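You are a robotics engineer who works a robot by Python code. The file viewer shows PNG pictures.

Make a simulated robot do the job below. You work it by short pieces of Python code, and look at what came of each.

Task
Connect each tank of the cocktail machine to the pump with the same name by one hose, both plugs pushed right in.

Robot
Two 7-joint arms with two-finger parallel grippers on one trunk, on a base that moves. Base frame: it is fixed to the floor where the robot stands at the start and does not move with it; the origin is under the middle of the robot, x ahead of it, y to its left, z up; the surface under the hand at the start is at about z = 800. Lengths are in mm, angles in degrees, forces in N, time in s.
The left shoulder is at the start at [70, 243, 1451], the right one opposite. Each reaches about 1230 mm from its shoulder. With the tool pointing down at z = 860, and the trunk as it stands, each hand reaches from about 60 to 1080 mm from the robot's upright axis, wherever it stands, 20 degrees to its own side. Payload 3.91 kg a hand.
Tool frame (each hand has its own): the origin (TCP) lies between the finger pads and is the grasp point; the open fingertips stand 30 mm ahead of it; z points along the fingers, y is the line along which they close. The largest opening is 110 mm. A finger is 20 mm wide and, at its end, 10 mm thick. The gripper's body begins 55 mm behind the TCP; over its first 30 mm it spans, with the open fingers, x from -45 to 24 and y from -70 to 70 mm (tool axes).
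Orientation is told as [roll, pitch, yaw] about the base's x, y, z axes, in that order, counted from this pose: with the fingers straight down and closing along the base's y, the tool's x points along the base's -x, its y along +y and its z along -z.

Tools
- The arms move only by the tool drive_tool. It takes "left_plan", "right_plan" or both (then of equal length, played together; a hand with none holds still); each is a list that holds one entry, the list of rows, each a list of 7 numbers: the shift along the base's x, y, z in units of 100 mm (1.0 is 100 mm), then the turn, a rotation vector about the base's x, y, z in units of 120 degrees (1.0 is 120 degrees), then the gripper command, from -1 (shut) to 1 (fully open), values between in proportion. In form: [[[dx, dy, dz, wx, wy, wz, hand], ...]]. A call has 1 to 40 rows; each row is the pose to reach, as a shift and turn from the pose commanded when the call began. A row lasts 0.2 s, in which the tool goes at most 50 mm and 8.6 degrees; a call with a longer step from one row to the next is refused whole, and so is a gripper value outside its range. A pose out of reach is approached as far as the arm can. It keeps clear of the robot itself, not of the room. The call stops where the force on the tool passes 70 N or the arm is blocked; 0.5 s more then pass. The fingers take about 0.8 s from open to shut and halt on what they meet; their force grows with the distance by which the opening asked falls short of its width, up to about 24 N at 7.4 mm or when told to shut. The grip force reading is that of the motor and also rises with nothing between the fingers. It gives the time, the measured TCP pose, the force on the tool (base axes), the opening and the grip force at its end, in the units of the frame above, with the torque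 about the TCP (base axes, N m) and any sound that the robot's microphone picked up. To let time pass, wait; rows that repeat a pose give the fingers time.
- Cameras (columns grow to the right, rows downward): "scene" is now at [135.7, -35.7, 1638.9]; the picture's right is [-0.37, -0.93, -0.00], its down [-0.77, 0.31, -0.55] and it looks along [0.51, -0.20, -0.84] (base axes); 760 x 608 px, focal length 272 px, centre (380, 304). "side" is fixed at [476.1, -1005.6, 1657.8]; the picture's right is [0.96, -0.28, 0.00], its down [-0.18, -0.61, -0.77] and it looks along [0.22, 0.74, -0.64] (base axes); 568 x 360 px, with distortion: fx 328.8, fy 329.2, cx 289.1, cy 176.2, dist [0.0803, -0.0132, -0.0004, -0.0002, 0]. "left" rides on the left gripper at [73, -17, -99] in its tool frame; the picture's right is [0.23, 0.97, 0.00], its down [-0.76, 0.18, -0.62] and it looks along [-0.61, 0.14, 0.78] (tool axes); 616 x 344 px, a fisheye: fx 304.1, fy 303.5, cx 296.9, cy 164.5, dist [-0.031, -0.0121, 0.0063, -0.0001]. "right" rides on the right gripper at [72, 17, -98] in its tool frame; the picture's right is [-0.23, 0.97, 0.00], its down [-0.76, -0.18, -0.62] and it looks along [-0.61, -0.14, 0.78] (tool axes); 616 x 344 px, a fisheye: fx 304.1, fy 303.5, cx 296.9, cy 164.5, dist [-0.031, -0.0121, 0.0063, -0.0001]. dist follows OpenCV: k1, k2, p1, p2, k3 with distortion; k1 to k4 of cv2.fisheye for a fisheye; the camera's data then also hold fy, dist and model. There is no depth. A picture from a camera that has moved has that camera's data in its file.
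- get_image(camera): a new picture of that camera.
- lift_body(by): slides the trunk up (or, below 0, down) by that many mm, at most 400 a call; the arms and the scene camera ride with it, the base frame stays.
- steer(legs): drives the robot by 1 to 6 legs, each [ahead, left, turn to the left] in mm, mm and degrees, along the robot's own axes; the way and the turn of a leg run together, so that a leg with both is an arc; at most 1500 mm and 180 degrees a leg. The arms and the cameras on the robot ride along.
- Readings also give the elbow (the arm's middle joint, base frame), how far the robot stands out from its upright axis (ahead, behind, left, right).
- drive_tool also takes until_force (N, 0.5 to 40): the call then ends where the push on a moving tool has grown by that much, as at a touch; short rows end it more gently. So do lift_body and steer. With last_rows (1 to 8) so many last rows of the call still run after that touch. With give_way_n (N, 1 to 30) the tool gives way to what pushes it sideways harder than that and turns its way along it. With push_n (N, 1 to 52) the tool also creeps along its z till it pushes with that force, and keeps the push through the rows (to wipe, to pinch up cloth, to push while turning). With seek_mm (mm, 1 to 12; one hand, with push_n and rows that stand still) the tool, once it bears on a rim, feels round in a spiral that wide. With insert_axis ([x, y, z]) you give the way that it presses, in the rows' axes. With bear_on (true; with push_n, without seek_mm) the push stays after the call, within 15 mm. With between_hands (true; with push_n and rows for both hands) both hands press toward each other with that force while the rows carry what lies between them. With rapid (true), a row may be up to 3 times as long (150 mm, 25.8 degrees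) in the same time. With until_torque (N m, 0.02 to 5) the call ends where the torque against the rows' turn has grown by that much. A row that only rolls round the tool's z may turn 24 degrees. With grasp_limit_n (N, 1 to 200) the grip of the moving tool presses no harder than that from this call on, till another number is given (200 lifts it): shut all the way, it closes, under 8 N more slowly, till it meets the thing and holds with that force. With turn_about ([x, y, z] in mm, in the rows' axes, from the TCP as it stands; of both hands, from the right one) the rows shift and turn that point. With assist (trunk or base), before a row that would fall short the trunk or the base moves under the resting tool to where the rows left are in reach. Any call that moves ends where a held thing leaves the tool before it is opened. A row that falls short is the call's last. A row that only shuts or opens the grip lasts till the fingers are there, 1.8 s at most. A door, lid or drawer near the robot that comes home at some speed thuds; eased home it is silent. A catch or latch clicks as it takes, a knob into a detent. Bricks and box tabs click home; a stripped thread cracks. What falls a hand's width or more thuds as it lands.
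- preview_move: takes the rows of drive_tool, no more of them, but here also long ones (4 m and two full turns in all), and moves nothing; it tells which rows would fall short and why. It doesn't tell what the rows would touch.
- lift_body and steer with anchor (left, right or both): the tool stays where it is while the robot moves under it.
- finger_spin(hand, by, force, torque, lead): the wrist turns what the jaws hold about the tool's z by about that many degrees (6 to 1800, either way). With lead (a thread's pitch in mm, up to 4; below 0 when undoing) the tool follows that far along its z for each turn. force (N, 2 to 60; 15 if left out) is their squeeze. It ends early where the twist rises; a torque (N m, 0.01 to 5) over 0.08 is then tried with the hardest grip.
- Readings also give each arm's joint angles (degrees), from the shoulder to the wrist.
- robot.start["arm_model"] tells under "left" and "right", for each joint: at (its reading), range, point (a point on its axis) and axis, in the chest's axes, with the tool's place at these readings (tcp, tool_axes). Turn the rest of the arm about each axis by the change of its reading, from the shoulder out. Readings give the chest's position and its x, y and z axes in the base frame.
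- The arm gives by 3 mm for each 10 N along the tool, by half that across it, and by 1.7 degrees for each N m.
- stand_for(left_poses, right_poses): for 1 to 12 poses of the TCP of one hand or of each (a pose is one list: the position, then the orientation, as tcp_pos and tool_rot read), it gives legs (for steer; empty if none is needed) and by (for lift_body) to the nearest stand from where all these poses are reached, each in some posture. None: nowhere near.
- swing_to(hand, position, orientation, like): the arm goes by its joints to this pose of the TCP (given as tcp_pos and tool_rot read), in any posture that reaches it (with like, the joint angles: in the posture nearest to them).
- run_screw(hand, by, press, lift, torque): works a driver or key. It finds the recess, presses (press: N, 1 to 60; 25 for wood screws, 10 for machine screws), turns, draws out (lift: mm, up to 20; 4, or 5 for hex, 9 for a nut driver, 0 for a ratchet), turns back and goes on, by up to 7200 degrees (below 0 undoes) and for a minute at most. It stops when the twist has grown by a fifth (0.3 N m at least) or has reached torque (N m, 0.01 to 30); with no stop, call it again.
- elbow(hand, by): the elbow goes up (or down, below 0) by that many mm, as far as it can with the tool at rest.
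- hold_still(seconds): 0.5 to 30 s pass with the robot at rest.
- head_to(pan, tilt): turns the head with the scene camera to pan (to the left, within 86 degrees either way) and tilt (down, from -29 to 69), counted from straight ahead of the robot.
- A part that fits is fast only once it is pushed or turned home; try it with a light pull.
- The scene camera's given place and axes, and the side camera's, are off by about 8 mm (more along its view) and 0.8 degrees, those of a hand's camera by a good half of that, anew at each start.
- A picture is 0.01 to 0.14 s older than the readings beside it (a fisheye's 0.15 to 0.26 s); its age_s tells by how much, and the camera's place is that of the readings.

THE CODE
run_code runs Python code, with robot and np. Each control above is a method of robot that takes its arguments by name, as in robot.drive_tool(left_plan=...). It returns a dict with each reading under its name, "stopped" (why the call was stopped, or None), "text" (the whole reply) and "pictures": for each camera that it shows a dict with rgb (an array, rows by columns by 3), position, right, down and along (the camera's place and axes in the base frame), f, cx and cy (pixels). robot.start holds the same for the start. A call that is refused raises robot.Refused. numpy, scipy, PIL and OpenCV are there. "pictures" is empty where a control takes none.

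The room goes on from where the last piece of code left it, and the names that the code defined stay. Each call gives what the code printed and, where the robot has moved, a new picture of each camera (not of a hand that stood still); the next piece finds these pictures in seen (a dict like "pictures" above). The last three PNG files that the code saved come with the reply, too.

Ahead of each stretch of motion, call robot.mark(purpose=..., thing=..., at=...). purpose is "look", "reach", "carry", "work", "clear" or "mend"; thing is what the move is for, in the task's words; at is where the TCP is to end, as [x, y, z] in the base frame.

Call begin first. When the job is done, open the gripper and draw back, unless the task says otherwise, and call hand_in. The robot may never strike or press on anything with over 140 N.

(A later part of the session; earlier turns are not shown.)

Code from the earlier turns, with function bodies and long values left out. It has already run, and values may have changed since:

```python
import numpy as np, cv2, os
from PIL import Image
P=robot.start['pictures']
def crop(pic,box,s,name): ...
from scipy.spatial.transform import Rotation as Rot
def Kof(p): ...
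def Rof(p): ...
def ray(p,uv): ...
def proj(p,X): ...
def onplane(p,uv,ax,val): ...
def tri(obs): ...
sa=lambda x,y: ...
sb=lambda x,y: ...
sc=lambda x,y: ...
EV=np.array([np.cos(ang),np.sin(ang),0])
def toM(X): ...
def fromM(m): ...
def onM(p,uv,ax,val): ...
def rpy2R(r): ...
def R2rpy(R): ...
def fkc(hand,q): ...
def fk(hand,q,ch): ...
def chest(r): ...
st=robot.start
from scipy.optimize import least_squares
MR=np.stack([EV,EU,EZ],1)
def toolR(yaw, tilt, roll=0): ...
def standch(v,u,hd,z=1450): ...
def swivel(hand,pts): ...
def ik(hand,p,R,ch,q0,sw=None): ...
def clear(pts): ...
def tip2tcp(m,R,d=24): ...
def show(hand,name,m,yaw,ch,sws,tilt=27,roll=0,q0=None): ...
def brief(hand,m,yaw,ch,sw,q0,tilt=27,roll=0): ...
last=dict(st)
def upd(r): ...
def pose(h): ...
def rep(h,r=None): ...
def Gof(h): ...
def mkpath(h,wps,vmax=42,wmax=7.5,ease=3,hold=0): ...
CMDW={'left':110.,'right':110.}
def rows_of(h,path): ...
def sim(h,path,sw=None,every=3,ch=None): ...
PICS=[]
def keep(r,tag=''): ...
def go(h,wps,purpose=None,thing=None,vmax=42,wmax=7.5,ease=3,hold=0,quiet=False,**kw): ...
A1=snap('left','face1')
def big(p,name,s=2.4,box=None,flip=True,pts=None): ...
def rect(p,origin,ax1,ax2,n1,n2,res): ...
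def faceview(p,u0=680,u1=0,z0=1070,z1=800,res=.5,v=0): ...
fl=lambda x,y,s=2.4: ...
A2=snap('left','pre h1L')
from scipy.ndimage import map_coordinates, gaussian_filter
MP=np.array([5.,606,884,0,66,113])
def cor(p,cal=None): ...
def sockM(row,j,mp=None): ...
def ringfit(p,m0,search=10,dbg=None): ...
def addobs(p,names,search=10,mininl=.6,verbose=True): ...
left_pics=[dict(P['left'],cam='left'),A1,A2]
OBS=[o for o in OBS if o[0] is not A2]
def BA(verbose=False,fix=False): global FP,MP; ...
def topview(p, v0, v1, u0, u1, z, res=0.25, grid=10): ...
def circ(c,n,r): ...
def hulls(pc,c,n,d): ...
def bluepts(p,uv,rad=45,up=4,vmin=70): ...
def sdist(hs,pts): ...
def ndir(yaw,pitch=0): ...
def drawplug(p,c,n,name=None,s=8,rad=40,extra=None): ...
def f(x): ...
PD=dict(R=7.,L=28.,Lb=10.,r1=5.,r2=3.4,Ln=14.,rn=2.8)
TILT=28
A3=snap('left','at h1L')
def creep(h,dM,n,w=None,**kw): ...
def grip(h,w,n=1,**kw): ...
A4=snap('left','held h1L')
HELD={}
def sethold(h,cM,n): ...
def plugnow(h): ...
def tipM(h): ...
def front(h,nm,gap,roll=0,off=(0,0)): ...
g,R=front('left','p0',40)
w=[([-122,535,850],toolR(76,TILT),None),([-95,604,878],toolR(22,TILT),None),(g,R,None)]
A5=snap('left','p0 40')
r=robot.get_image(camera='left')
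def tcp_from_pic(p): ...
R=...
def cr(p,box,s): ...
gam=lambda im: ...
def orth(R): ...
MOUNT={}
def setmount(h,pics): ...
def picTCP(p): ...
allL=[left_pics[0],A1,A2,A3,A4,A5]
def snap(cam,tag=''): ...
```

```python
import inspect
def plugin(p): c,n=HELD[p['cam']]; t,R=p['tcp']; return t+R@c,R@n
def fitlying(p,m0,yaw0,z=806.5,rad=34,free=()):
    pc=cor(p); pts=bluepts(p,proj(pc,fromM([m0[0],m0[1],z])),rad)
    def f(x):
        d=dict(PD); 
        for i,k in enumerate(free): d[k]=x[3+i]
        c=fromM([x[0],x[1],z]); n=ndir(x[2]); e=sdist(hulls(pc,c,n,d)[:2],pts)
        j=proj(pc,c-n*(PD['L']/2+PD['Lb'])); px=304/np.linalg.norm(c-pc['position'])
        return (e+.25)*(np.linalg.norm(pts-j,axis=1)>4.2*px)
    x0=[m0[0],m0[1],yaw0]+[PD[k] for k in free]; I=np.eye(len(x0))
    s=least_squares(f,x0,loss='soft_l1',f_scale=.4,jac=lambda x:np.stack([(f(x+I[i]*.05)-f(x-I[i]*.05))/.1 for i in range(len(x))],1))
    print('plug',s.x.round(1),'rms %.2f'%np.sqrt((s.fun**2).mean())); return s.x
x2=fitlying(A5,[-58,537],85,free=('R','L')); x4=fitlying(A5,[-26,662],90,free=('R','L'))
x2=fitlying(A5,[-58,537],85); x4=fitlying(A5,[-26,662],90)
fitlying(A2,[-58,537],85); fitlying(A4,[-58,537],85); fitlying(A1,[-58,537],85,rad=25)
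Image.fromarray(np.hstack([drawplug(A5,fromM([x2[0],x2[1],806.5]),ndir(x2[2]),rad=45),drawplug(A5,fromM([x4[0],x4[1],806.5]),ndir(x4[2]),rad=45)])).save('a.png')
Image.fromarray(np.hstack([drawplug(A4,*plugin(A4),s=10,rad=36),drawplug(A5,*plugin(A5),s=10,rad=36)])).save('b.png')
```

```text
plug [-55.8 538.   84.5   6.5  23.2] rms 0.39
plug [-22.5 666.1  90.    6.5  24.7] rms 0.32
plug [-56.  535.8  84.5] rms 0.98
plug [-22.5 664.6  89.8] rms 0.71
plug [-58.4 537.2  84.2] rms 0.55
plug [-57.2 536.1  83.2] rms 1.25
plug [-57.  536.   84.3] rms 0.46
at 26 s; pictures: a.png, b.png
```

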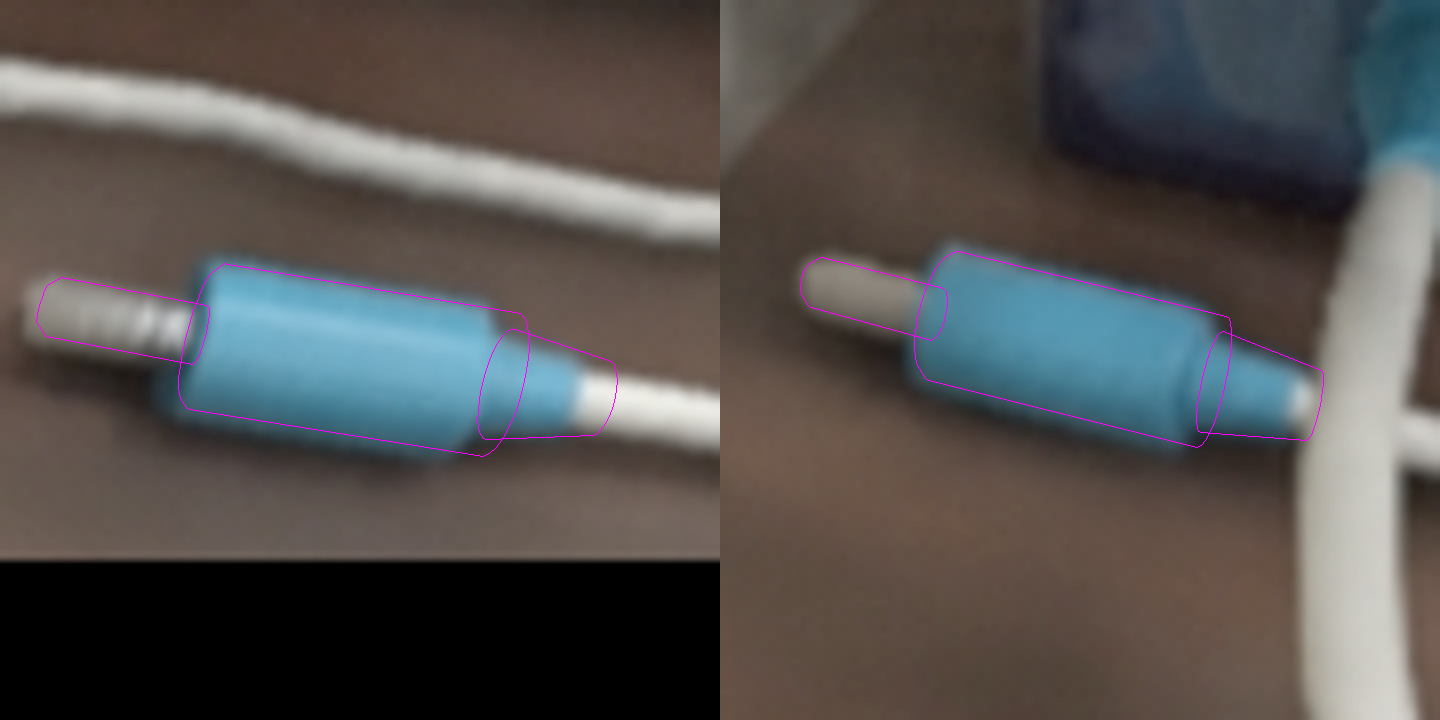

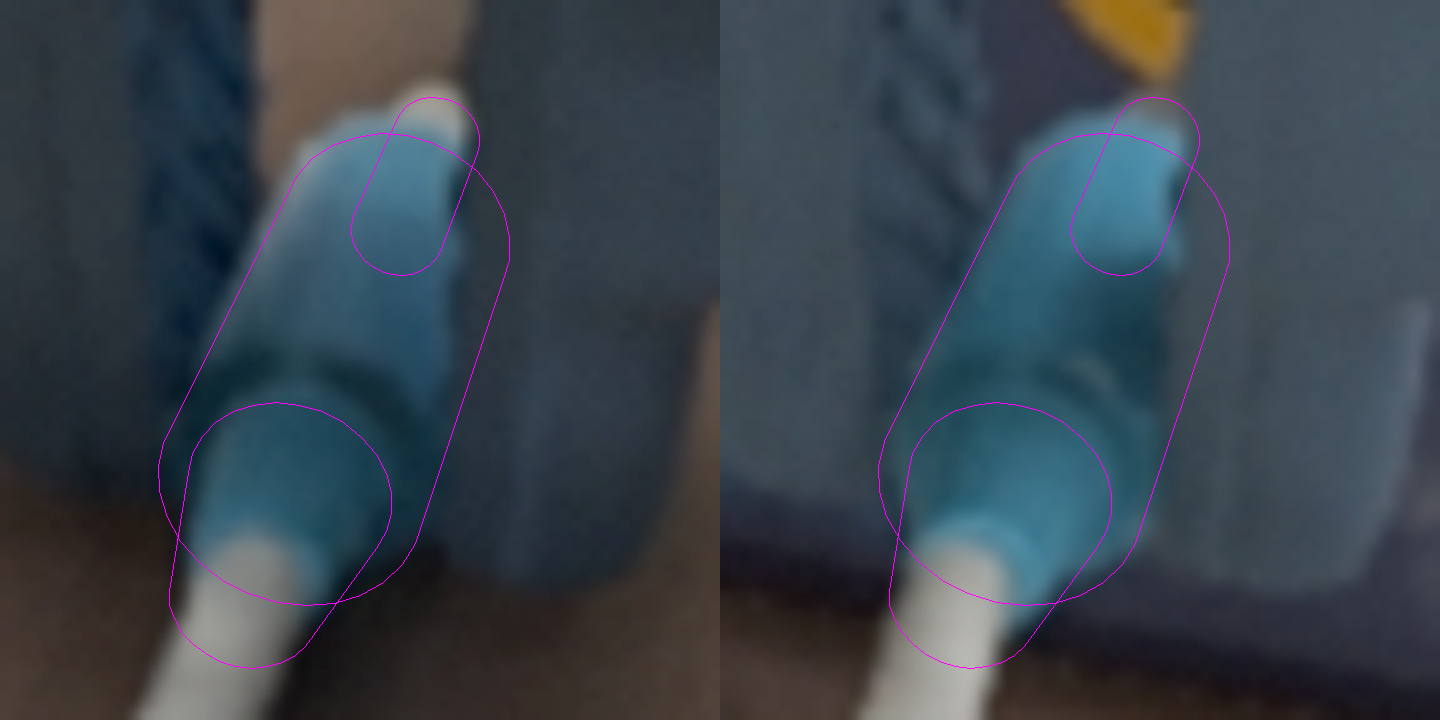

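```python
PD.update(R=6.5,L=25.5,Lb=9.5,r1=4.7,r2=3.2,Ln=14.,rn=2.7)
def fitheld(p,tilt,hgt=6.5,name='b.png',srange=(2,18),extra=None,yfit=True):
    h=p['cam']; pc=cor(p); t,R=p['tcp']; a=np.radians(tilt)
    n=np.array([-np.cos(a),0,np.sin(a)]); up=np.array([-np.sin(a),0,-np.cos(a)]); side=np.array([0,1. if h=='left' else -1.,0])
    base=np.array([10,0,30.])+up*hgt
    im=np.stack([gaussian_filter(p['rgb'][...,k].astype(float),.6) for k in range(3)],-1); im=np.sqrt(im)
    def arc(c,r,a0,a1,k=12):
        th=np.radians(np.linspace(a0,a1,k)); return c+r*(np.cos(th)[:,None]*up+np.sin(th)[:,None]*side)
    def score(s,dy):
        c=base+s*n+np.array([0,dy,0]); f=c+n*PD['L']/2; b=c-n*PD['L']/2
        curves=[arc(f-n*.4,PD['R']-.2,-15,65),arc(b+n*.4,PD['R']-.2,-50,50),arc(b-n*PD['Lb'],2.25,-70,70,8),np.linspace(arc(f-n*2,PD['R'],76,76,1)[0],arc(b+n*3,PD['R'],76,76,1)[0],10)]
        tot=0
        for cv_,wt in zip(curves,[1.5,.7,.6,1]):
            uv=proj(pc,t+cv_@R.T); d=np.gradient(uv,axis=0); nn=np.c_[d[:,1],-d[:,0]]; nn/=np.linalg.norm(nn,axis=1)[:,None]
            g=[map_coordinates(im[...,k],(uv+nn*.7)[:,::-1].T,order=1)-map_coordinates(im[...,k],(uv-nn*.7)[:,::-1].T,order=1) for k in range(3)]
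            tot+=wt*np.linalg.norm(g,axis=0).mean()
        return tot
    ss=np.arange(*srange,.25); ys=np.arange(-1,1.01,.25) if yfit else [0]
    Sx=np.array([[score(s,y) for y in ys] for s in ss]); i,j=np.unravel_index(Sx.argmax(),Sx.shape)
    HELD[h]=(base+ss[i]*n+np.array([0,ys[j],0]),n); print('held s',ss[i],'dy',ys[j],'score %.2f'%Sx.max(),HELD[h][0])
    return drawplug(p,*plugin(p),name,s=10,rad=36,extra=extra)
Image.fromarray(np.hstack([fitheld(A4,28.2,name=None),fitheld(A5,28.2,name=None)])).save('b.png')
def locate(p,names,search=6):
    """camera shift (machine frame) that makes the seen rings fit the grid"""
    obs=[]
    for nm in names:
        m0=sockM(nm[0],int(nm[1])); uv=proj(cor(p),fromM(m0))
        if not(14<uv[0]<602 and 14<uv[1]<330): continue
        f=ringfit(p,m0,search)
        if f is not None and f['inl']>=.6: obs.append((nm,m0,f)); print(' ',nm,f['m']-m0,'inl %.2f'%f['inl'],f['r'])
    pc=cor(p)
    def f(x):
        q=dict(pc,position=pc['position']+x@MR.T)
        return np.r_[np.ravel([proj(q,fromM(m0))-o['uv'] for _,m0,o in obs])/.25,x/1.0]
    s=least_squares(f,np.zeros(3)); p['shift']=s.x; p['obs']=[(p,nm,o['uv']) for nm,_,o in obs]
    with np.printoptions(precision=2): print('shift',s.x,'res',np.round(s.fun[:-3]*.25,1).tolist())
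    return s.x
def tiperr(p,nm):
    c,n=plugin(p); tip=toM(c+n*(PD['L']/2+PD['Ln']))+p['shift']; e=tip-sockM(nm[0],int(nm[1])); nM=n@MR
    with np.printoptions(precision=2): print('tip - socket',e,'yaw %.1f pitch %.1f'%(np.degrees(np.arctan2(nM[1],nM[0]))-MP[3],np.degrees(np.arcsin(nM[2]))))
    return e
locate(A5,['p1','p2','p3']); e=tiperr(A5,'p0')
```

```text
held s 11.75 dy 0.75 score 7.42 [-3.4  0.8 29.8]
held s 12.0 dy 0.5 score 6.03 [-3.6  0.5 29.9]
  p1 [0.  1.7 0.5] inl 1.00 [10.9 17.3]
  p2 [0.  1.9 0.4] inl 1.00 [11.  17.2]
  p3 [0.  2.2 0.4] inl 1.00 [11.  17.2]
shift [-0.63 -1.52 -0.2 ] res [-0.1, -0.1, 0.0, 0.0, -0.1, 0.1]
tip - socket [-39.09   0.4    0.14] yaw 0.5 pitch -0.4
at 26 s; pictures: b.png
```

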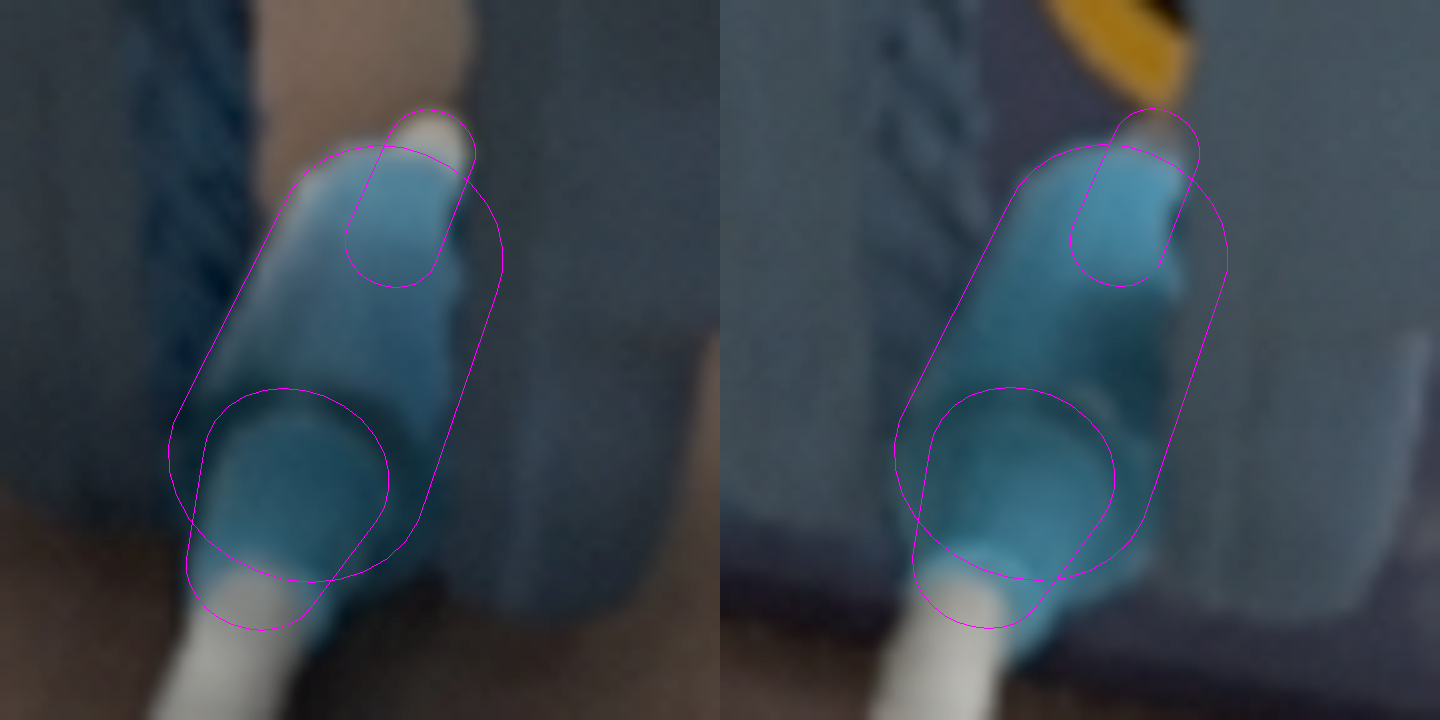

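```python
PD.update(L=26.,Lb=10.)
c,n=HELD['left']; c[1]=.3; HELD['left']=(c-n*1.0,n)
e=tiperr(A5,'p0')
def shift(h,dM,rows=None,w=None,v=8,hold=0,drot=None,**kw):
    d=np.array(dM,float)@MR.T; w=CMDW[h] if w is None else w
    n=rows or max(2,int(np.ceil(np.linalg.norm(d)/v))+1); k=(np.arange(n)+1)/n; s=k*k*(3-2*k) if n>2 else k
    rv=np.zeros(3) if drot is None else np.array(drot,float)@MR.T/120
    R_=[[*(d*x/100).tolist(),*(rv*x).tolist(),w/55-1] for x in s]; R_+=[R_[-1]]*hold
    r=upd(robot.drive_tool(**{h+'_plan':[R_]},**kw)); CMDW[h]=w; rep(h,r); return r
robot.mark(purpose='carry',thing='WHISKY hose to the WHISKY pump',at=(pose('left')[0]+EV*35).round(1).tolist())
r=shift('left',[-4-e[0],-e[1],-e[2]],hold=1)
A6=snap('left','p0 4'); locate(A6,['p1','p2','p3']); e=tiperr(A6,'p0')
def rings(p,nm): 
    c=fromM(sockM(nm[0],int(nm[1]))-p['shift']); n=ndir(MP[3]); return [circ(c,n,r_) for r_ in (3,11,17)]
drawplug(A6,*plugin(A6),'b.png',s=10,rad=50,extra=rings(A6,'p0'));
```

```text
tip - socket [-39.84   0.21   0.15] yaw 0.5 pitch -0.4
left t 27.8 stop None G [-24.8 622.5 875. ] rpy [0.1, -27.9, -10.2] F [-0.4  0.3 -0.4] w 12.5 24.3
   q [5.6, 25.0, -3.4, 103.2, 27.1, -77.8, -1.6] sw 30 elbow [-621.  594.  964.] {'mach': 137, 'tank': 166, 'spout': 657, 'table': 237, 'back': 536, 'left': 89}
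    {"left joints allow a turn about the tool's z of": [210.0, -110.0], 'stops so far': 1}
  p1 [0.  1.  1.7] inl 1.00 [10.9 17.3]
  p2 [0.  1.2 1.7] inl 1.00 [11.  17.2]
  p3 [0.  1.6 1.7] inl 0.99 [11.  17.3]
shift [-0.65 -0.78 -1.36] res [-0.1, -0.0, 0.1, 0.0, -0.0, -0.0]
tip - socket [-3.24  0.2  -0.06] yaw 0.6 pitch -0.3
at 28 s; pictures: scene, left, side, b.png
```

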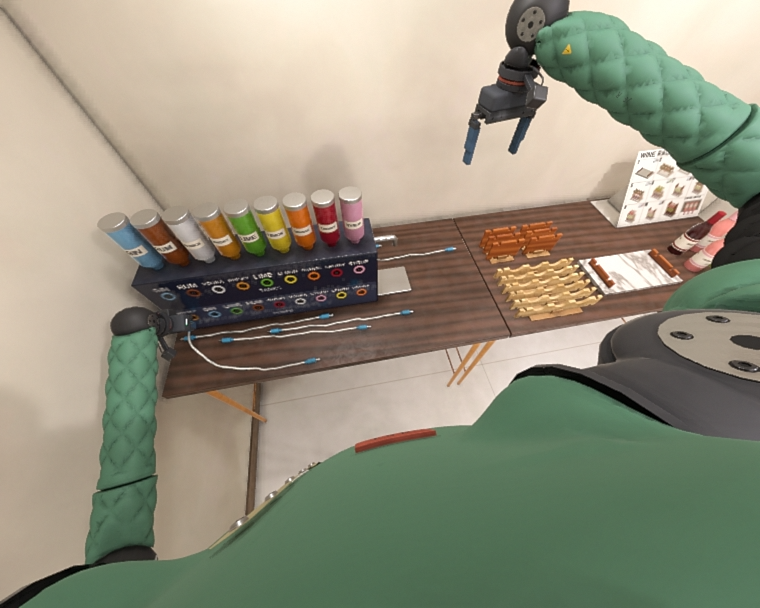

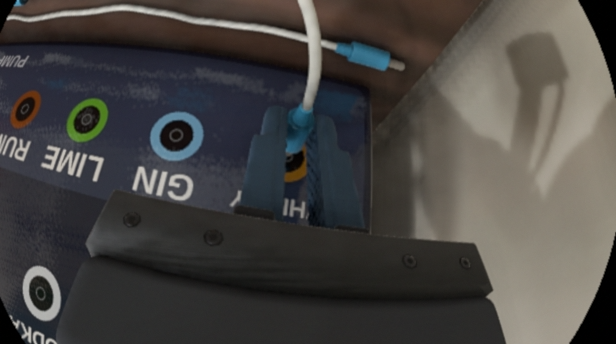

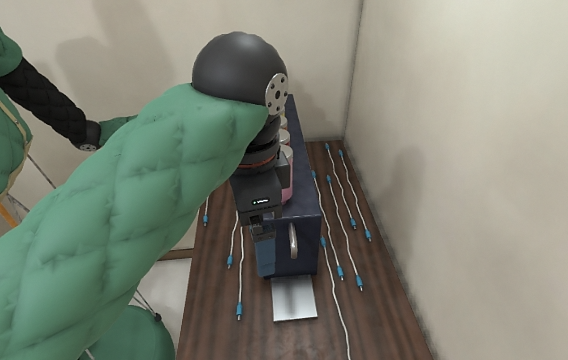

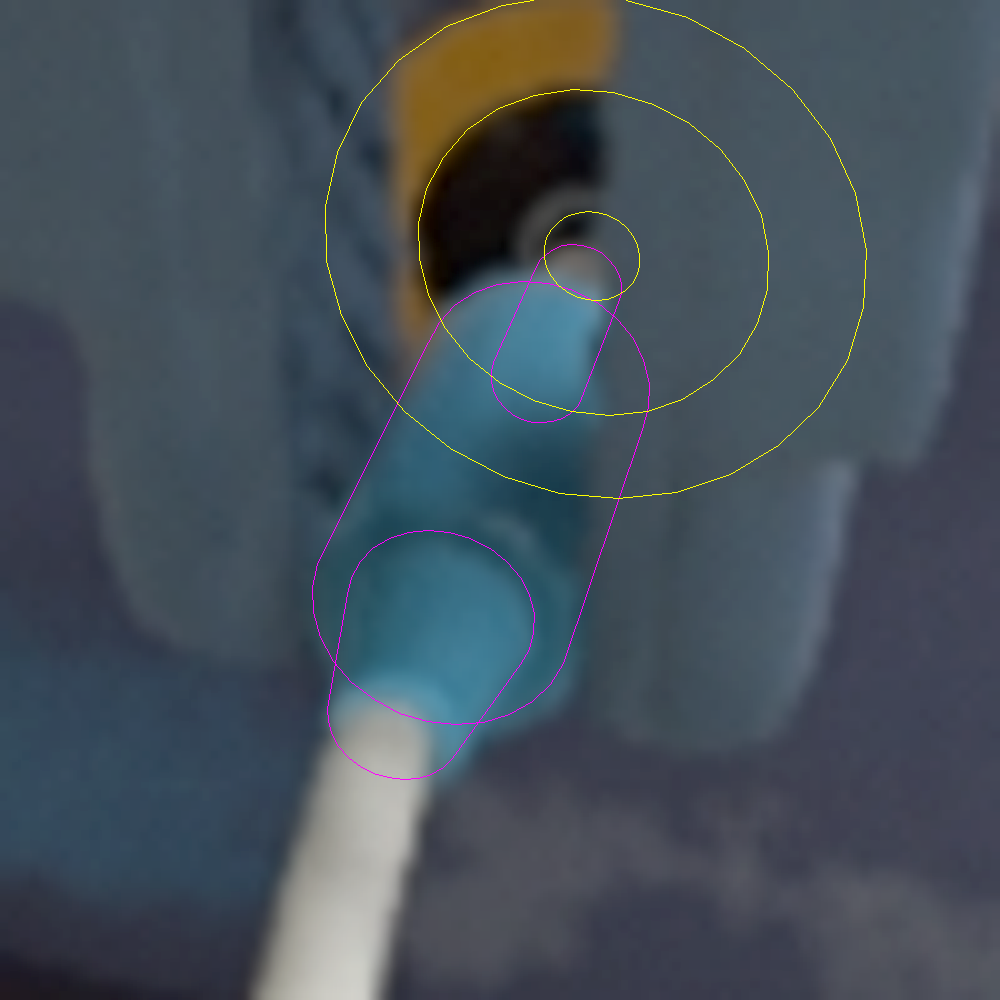

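```python
robot.mark(purpose='work',thing='push the plug into the WHISKY pump',at=(pose('left')[0]+EV*17).round(1).tolist())
nM=ndir(MP[3])@MR
r=creep('left',nM*20,14,until_force=10); print(r['text'].split('head pan')[1])
A7=snap('left','p0 in'); locate(A7,['p1','p2','p3']); e=tiperr(A7,'p0')
drawplug(A7,*plugin(A7),'b.png',s=10,rad=50,extra=rings(A7,'p0'));
```

```text
left t 31.3 stop stopped in row 14 (left hand): the force on the tool changed by as much as was asked; the commanded pose now lies on the row's line, as far along as the tool got G [ -9.  623.2 875.8] rpy [0.1, -27.8, -10.2] F [-2.4  3.3 -0.3] w 12.5 24.3
   q [7.4, 24.6, -4.3, 101.6, 26.6, -77.9, -1.5] sw 30 elbow [-607.  595.  963.] {'mach': 120, 'tank': 150, 'spout': 650, 'table': 235, 'back': 520, 'left': 91}
    {"left joints allow a turn about the tool's z of": [210.0, -110.0], 'stops so far': 1, 'stopped in row 14 (left hand)': "the force on the tool changed by as much as was asked; the commanded pose now lies on the row's line, as far along as the tool got"}
, tilt: [-21.9, 56.1]
stops so far: 1
stopped in row 14 (left hand): the force on the tool changed by as much as was asked; the commanded pose now lies on the row's line, as far along as the tool got
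  p1 [0.  0.7 2.1] inl 1.00 [10.9 17.3]
  p2 [0. 1. 2.] inl 1.00 [10.9 17.2]
  p3 [0.  1.7 2. ] inl 0.94 [10.9 17.3]
shift [-1.02 -0.29 -1.48] res [-0.0, -0.1, 0.1, 0.0, -0.1, 0.1]
tip - socket [11.45  0.53  0.12] yaw 0.8 pitch -0.5
at 31 s; pictures: scene, left, side, b.png
```

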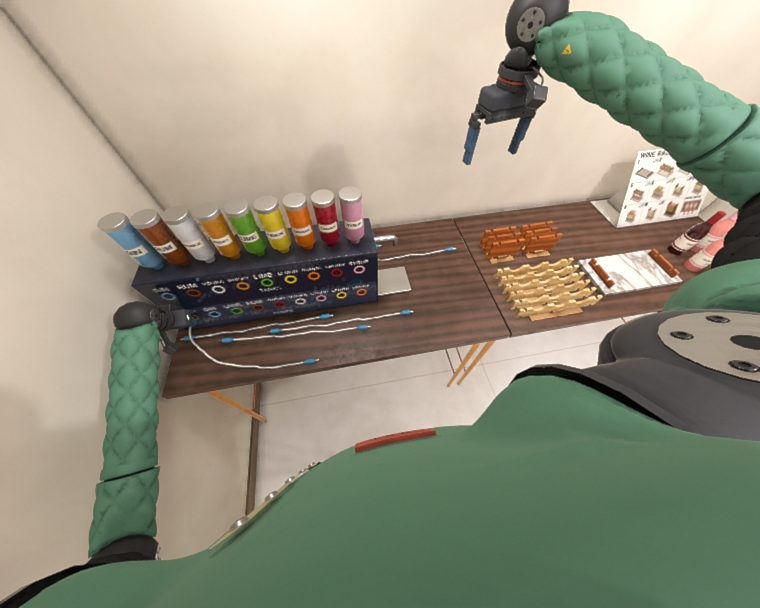

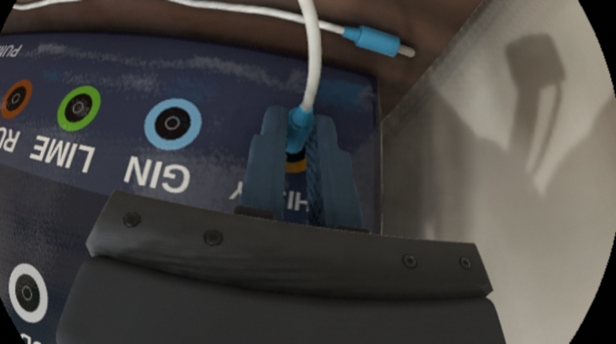

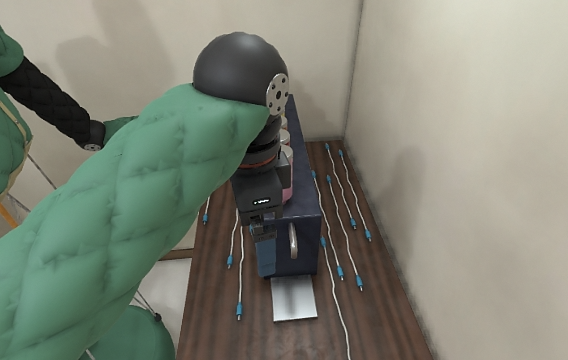

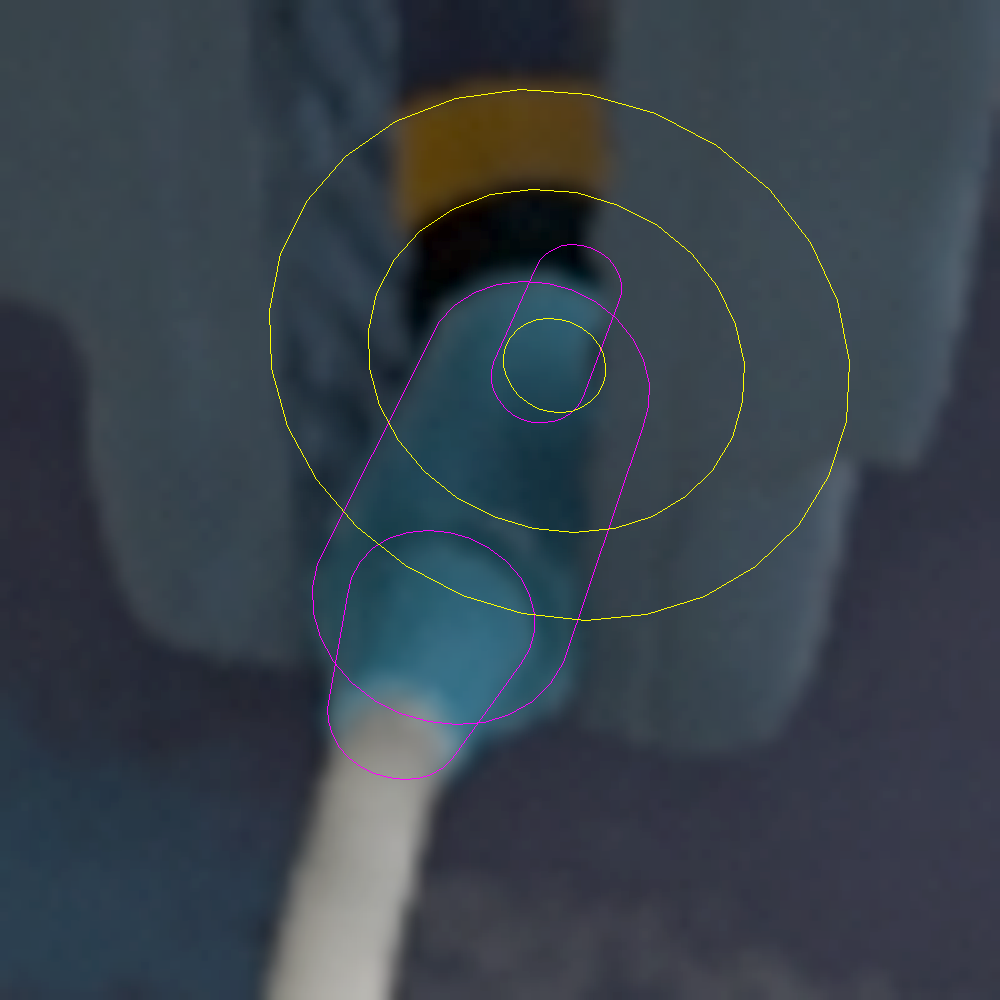

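```python
r=creep('left',nM*8+np.array([0,.4,0]),9,until_force=19); print(r['text'].split('head pan')[1])
A8=snap('left','p0 in2'); locate(A8,['p1','p2','p3']); e=tiperr(A8,'p0')
drawplug(A8,*plugin(A8),'b.png',s=10,rad=50,extra=rings(A8,'p0'));
```

```text
left t 33.5 stop None G [ -5.2 622.1 875.5] rpy [0.2, -27.3, -10.2] F [-12.2   0.9   0.3] w 12.5 24.0
   q [8.1, 24.5, -4.7, 100.8, 26.5, -78.3, -1.5] sw 29 elbow [-599.  590.  965.] {'mach': 117, 'tank': 147, 'spout': 650, 'table': 235, 'back': 517, 'left': 90}
    {"left joints allow a turn about the tool's z of": [210.0, -110.0], 'heard': 'snap', 'stops so far': 1}
, tilt: [-21.9, 56.1]
heard: snap
stops so far: 1
  p1 [0.  1.4 0.1] inl 1.00 [10.9 17.3]
  p2 [ 0.   1.4 -0. ] inl 1.00 [11.  17.3]
shift [-0.21 -1.27  0.08] res [-0.0, -0.1, 0.0, 0.1]
tip - socket [16.27  0.2  -0.46] yaw 0.6 pitch -0.9
at 34 s; pictures: scene, left, side, b.png
```

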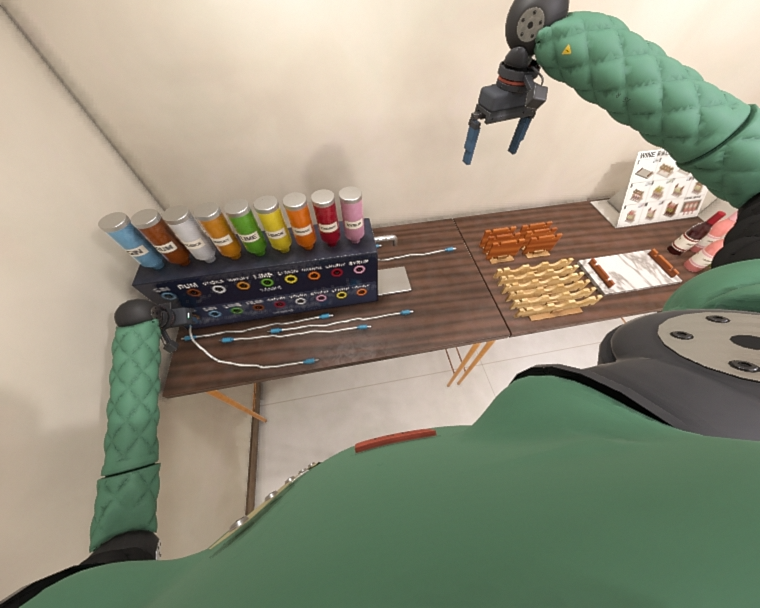

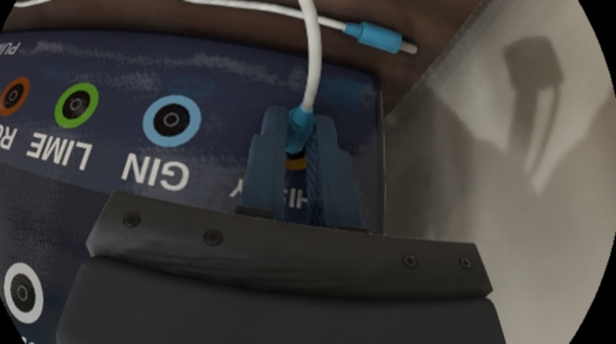

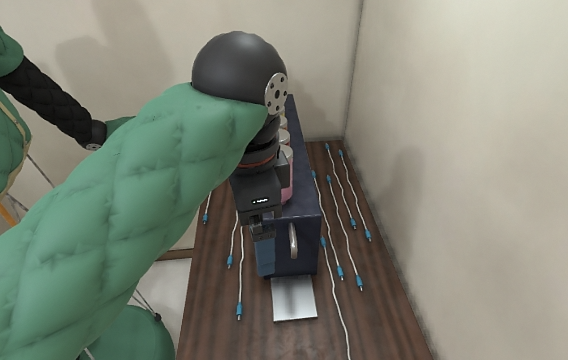

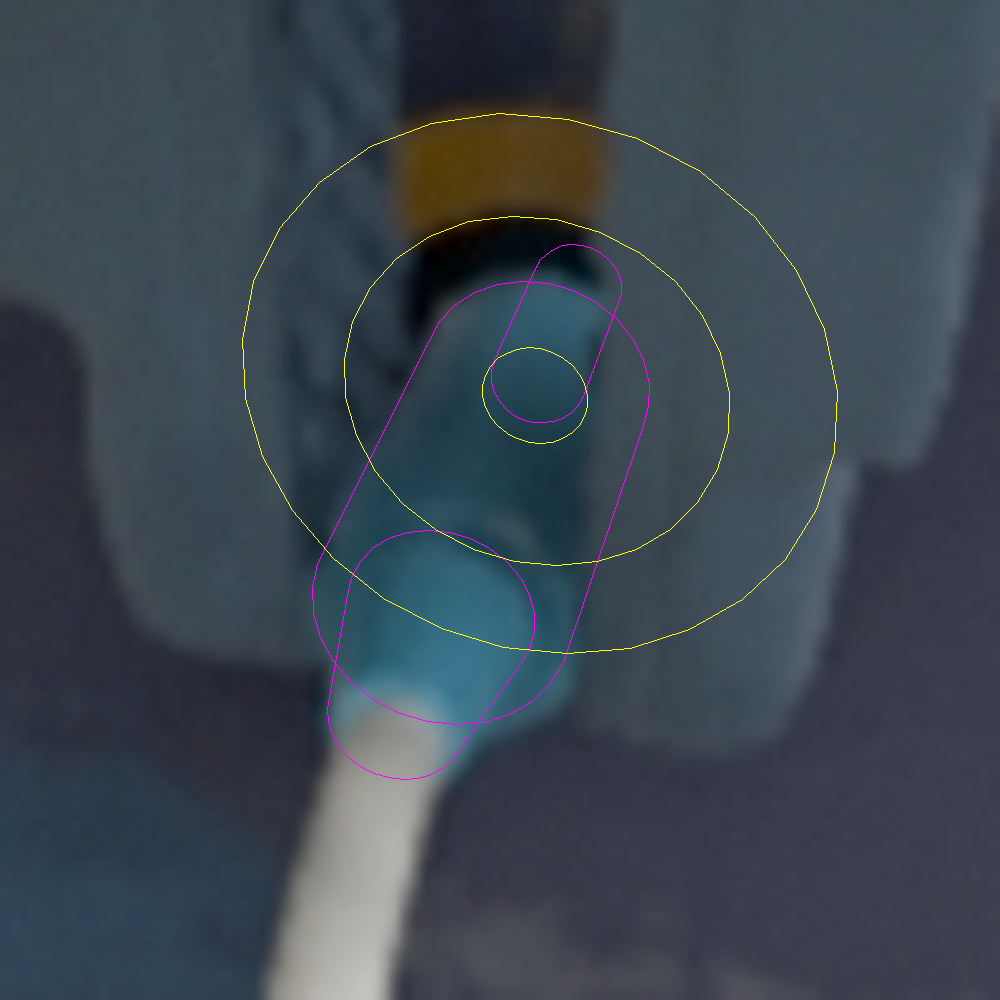

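```python
r=shift('left',-nM*4.2,rows=3,hold=2)
A9=snap('left','p0 pull'); locate(A9,['p1','p2','p3']); e=tiperr(A9,'p0')
```

```text
left t 34.6 stop None G [ -5.3 622.2 875.4] rpy [0.1, -27.6, -10.2] F [-2.7  2.8 -2.5] w 12.5 23.4
   q [7.8, 24.5, -4.5, 101.1, 26.5, -78.0, -1.5] sw 29 elbow [-600.  596.  968.] {'mach': 116, 'tank': 146, 'spout': 650, 'table': 233, 'back': 516, 'left': 90}
    {'left_mean force': [-1.77, 3.82, -1.79], 'right_mean force': [0.11, 0.07, 0.12], "left joints allow a turn about the tool's z of": [210.0, -110.0], 'stops so far': 1}
  p1 [0.  0.7 0.6] inl 1.00 [10.9 17.3]
  p2 [0.  0.6 0.7] inl 1.00 [11.  17.3]
shift [-0.03 -0.65 -0.61] res [-0.1, 0.0, 0.1, -0.1]
tip - socket [15.78  0.34 -0.45] yaw 0.7 pitch -0.5
at 35 s; pictures: scene, side
```

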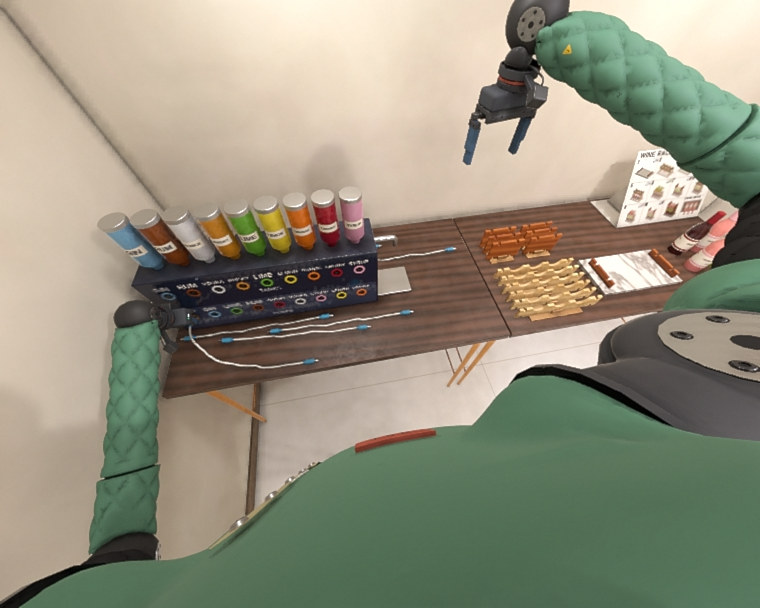

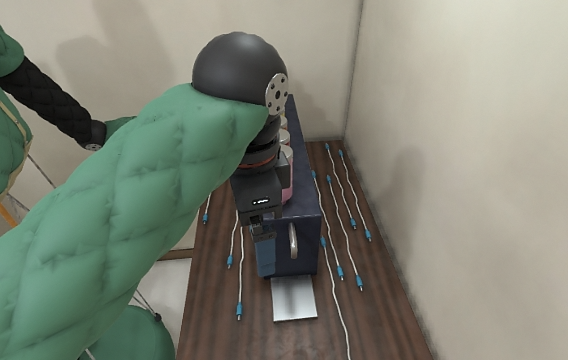

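```python
r=shift('left',-nM*2.2+np.array([0,.4,-.3]),rows=2,hold=2)
A9=snap('left','p0 pull'); locate(A9,['p1','p2','p3']); e=tiperr(A9,'p0')
sc_=snap('scene'); 
Image.fromarray(topview(sc_,-260,60,-160,730,803,res=.6,grid=50)).save('a.png')
```

```text
left t 35.5 stop None G [ -5.3 622.2 875.3] rpy [0.1, -28.1, -10.3] F [5.7 1.5 1.2] w 12.5 23.9
   q [7.6, 24.5, -4.3, 101.3, 26.7, -77.4, -1.7] sw 29 elbow [-607.  593.  966.] {'mach': 119, 'tank': 149, 'spout': 651, 'table': 235, 'back': 519, 'left': 89}
    {'left_mean force': [5.61, 0.71, -0.27], 'right_mean force': [0.01, 0.03, 0.12], "left joints allow a turn about the tool's z of": [210.0, -110.0], 'stops so far': 1}
  p1 [0.  1.  0.4] inl 1.00 [10.9 17.4]
  p2 [-0.   0.8  0.4] inl 1.00 [11.  17.4]
shift [ 0.13 -0.97 -0.47] res [-0.1, -0.0, 0.1, 0.0]
tip - socket [15.51  0.45 -0.07] yaw 0.7 pitch -0.1
at 36 s; pictures: scene, side, a.png
```

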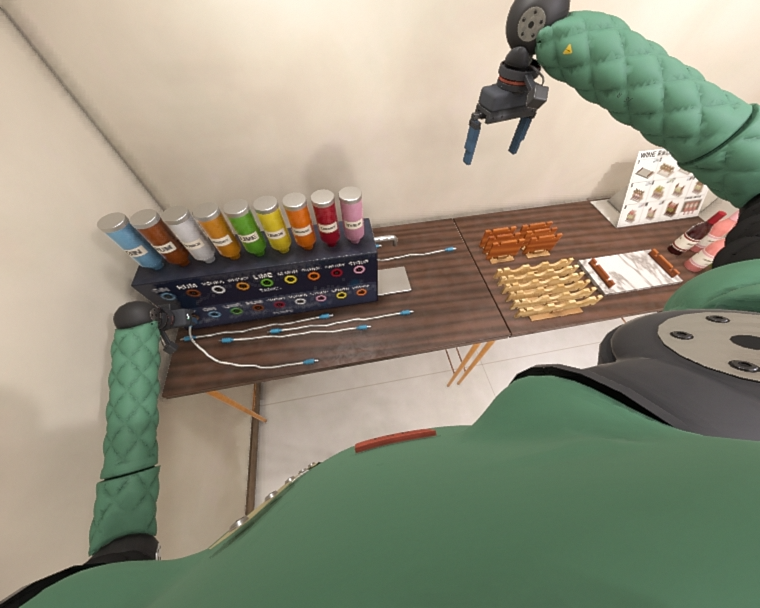

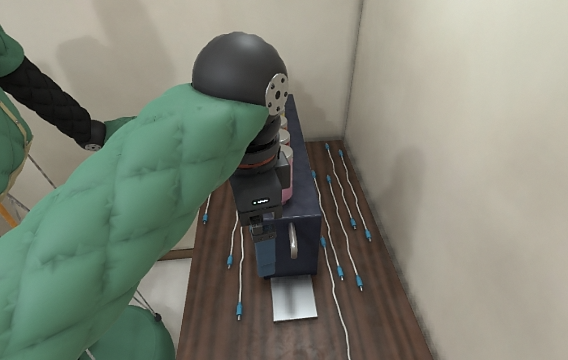

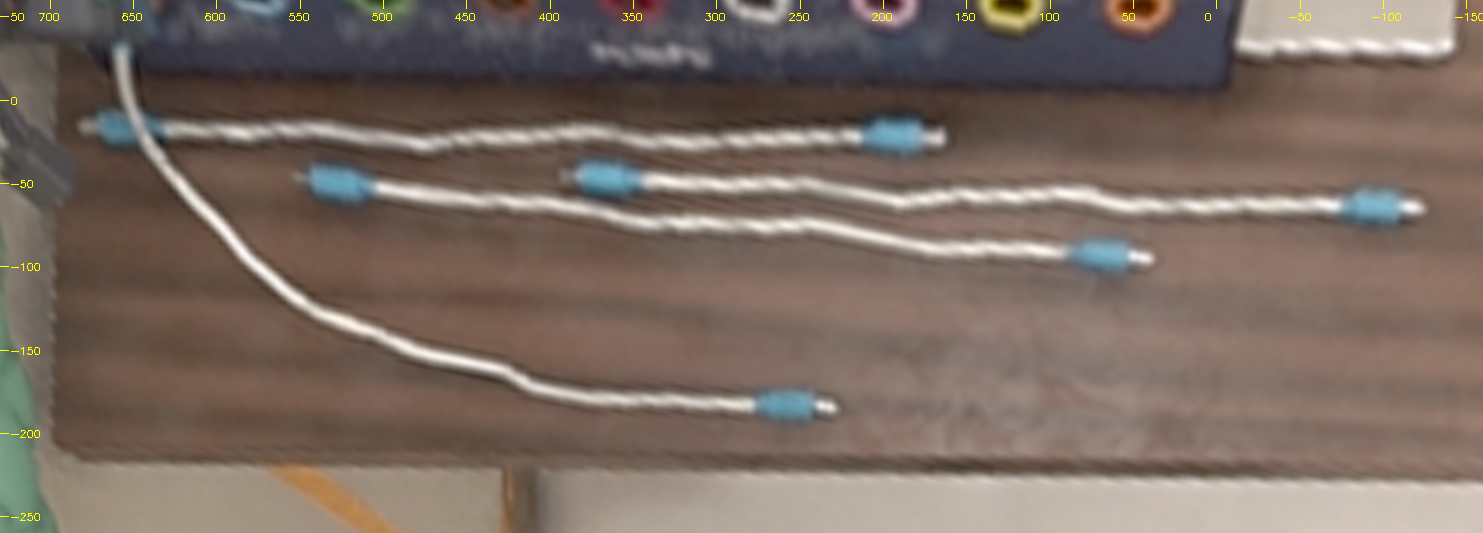

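```python
def intool(p,uv,ax,val):
    pc=cor(p); t,R=p['tcp']; o=R.T@(pc['position']-t); d=R.T@ray(pc,uv); return o+d*(val-o[ax])/d[ax]
for q in [(340,240),(297,128),(1207,367),(1272,240),(268,10),(1340,20),(310,105),(1280,195)]: print(q,intool(A5,fl(*q),0,24),intool(A5,fl(*q),0,20))
for p in (A6,A7,A8): OBS.extend(p['obs'])
x2=fitlying(A5,[-57,537],85); x2b=fitlying(A2,[-57,537],85); x3=fitlying(A5,[-52,375],88,rad=22)
Image.fromarray(drawplug(A5,fromM([x3[0],x3[1],806.5]),ndir(x3[2]),rad=30)).save('a.png')
Rg=toolR(84.3,TILT,4); print(Rg[:,2]@MR, Rg[:,1]@MR)
```

```text
(340, 240) [ 24.   53.1 -57.1] [ 20.   58.1 -53.7]
(297, 128) [ 24.   53.  -75.3] [ 20.   58.  -73.2]
(1207, 367) [ 24.  -54.7 -57.4] [ 20.  -57.2 -54. ]
(1272, 240) [ 24.  -54.5 -75.1] [ 20. -57. -73.]
(268, 10) [ 24.   51.5 -92. ] [ 20.   56.4 -91.1]
(1340, 20) [ 24.  -52.7 -98.5] [ 20.  -55.1 -98. ]
(310, 105) [ 24.   49.1 -78.4] [ 20.   53.8 -76.4]
(1280, 195) [ 24.  -53.2 -80.1] [ 20.  -55.6 -78.2]
plug [-55.9 536.8  84.4] rms 0.59
plug [-58.3 538.1  84.6] rms 0.28
plug [-51.8 369.7  91.3] rms 1.15
[-0.   0.5 -0.9] [-1.   0.1  0.1]
at 36 s; pictures: a.png
```

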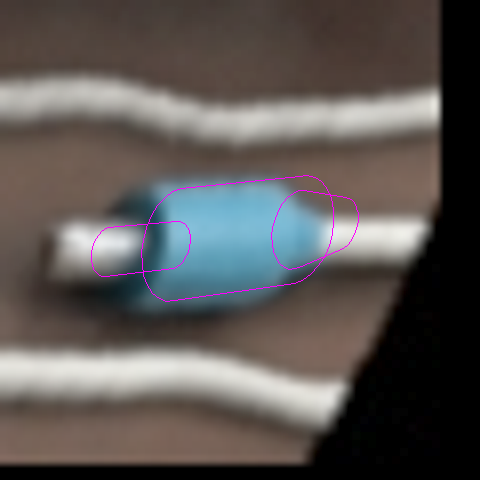

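```python
def release(h,w=28,back=0,thing='plug'):
    p,R=pose(h); robot.mark(purpose='clear',thing=thing,at=p.round(1).tolist())
    d=np.array([back,0,0.])@MR.T/100
    r=upd(robot.drive_tool(**{h+'_plan':[[[*d.tolist(),0,0,0,w/55-1]]]})); CMDW[h]=w; rep(h,r); return r
release('left',28,back=1.8,thing='WHISKY pump plug')
g0=Gof('left'); Rg=toolR(84.3,TILT); n=ndir(84.3)@MR
tg=np.array([-57.3,537.3,810.5])-n*1.6
w=[(g0+[-22,0,36],None,None),([-62,560,915],toolR(40,TILT),30),(tg-n*26+[0,0,55],Rg,30),(tg,Rg,30)]
path=mkpath('left',w,vmax=30); sim('left',path,every=2)
```

```text
left t 36.5 stop None G [ -6.5 622.2 875.3] rpy [-0.3, -28.0, -10.0] F [0.  0.3 0.4] w 28.5 0.1
   q [7.6, 24.5, -4.2, 101.1, 27.1, -77.6, -1.7] sw 29 elbow [-605.  596.  965.] {'mach': 119, 'tank': 148, 'spout': 651, 'table': 234, 'back': 518, 'left': 89}
    {"left joints allow a turn about the tool's z of": [210.0, -110.0], 'stops so far': 1}
0 [ -9. 622. 880.] [8, 25, -4, 102, 27, -79, -1] e0.0 sw 30 el [-599.  595.  961.] m111 t141 sp647 tb231 b511 L92
2 [-36. 619. 912.] [6, 25, -2, 108, 27, -82, 1] e0.0 sw 30 el [-618.  600.  961.] m143 t168 sp651 tb258 b538 L98
4 [-53. 596. 914.] [4, 20, -2, 112, 15, -86, 15] e0.0 sw 24 el [-623.  553.  940.] m156 t180 sp609 tb256 b550 L147
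6 [-60. 574. 915.] [4, 15, -3, 113, 3, -90, 26] e0.0 sw 18 el [-614.  504.  925.] m154 t178 sp566 tb250 b548 L193
8 [-62. 554. 914.] [4, 10, -4, 113, -8, -95, 37] e0.0 sw 12 el [-597.  457.  916.] m140 t164 sp524 tb242 b534 L233
10 [-62. 537. 908.] [6, 5, -4, 111, -17, -99, 48] e0.0 sw 6 el [-577.  414.  912.] m119 t144 sp485 tb228 b514 L265
12 [-61. 521. 894.] [7, 0, -4, 107, -26, -102, 59] e0.0 sw 0 el [-557.  373.  913.] m92 t120 sp451 tb214 b490 L291
14 [-60. 512. 856.] [7, -3, -3, 102, -31, -101, 69] e0.0 sw -4 el [-548.  345.  915.] m70 t100 sp431 tb188 b470 L304
16 [-58. 533. 815.] [7, -2, -2, 98, -29, -96, 70] e0.0 sw -3 el [-554.  355.  913.] m68 t98 sp450 tb164 b468 L284
17 [-57. 536. 811.] [7, -2, -1, 97, -29, -96, 70] e0.0 sw -2 el [-554.  356.  913.] m68 t98 sp453 tb161 b468 L281
at 36 s; pictures: scene, left, side
```

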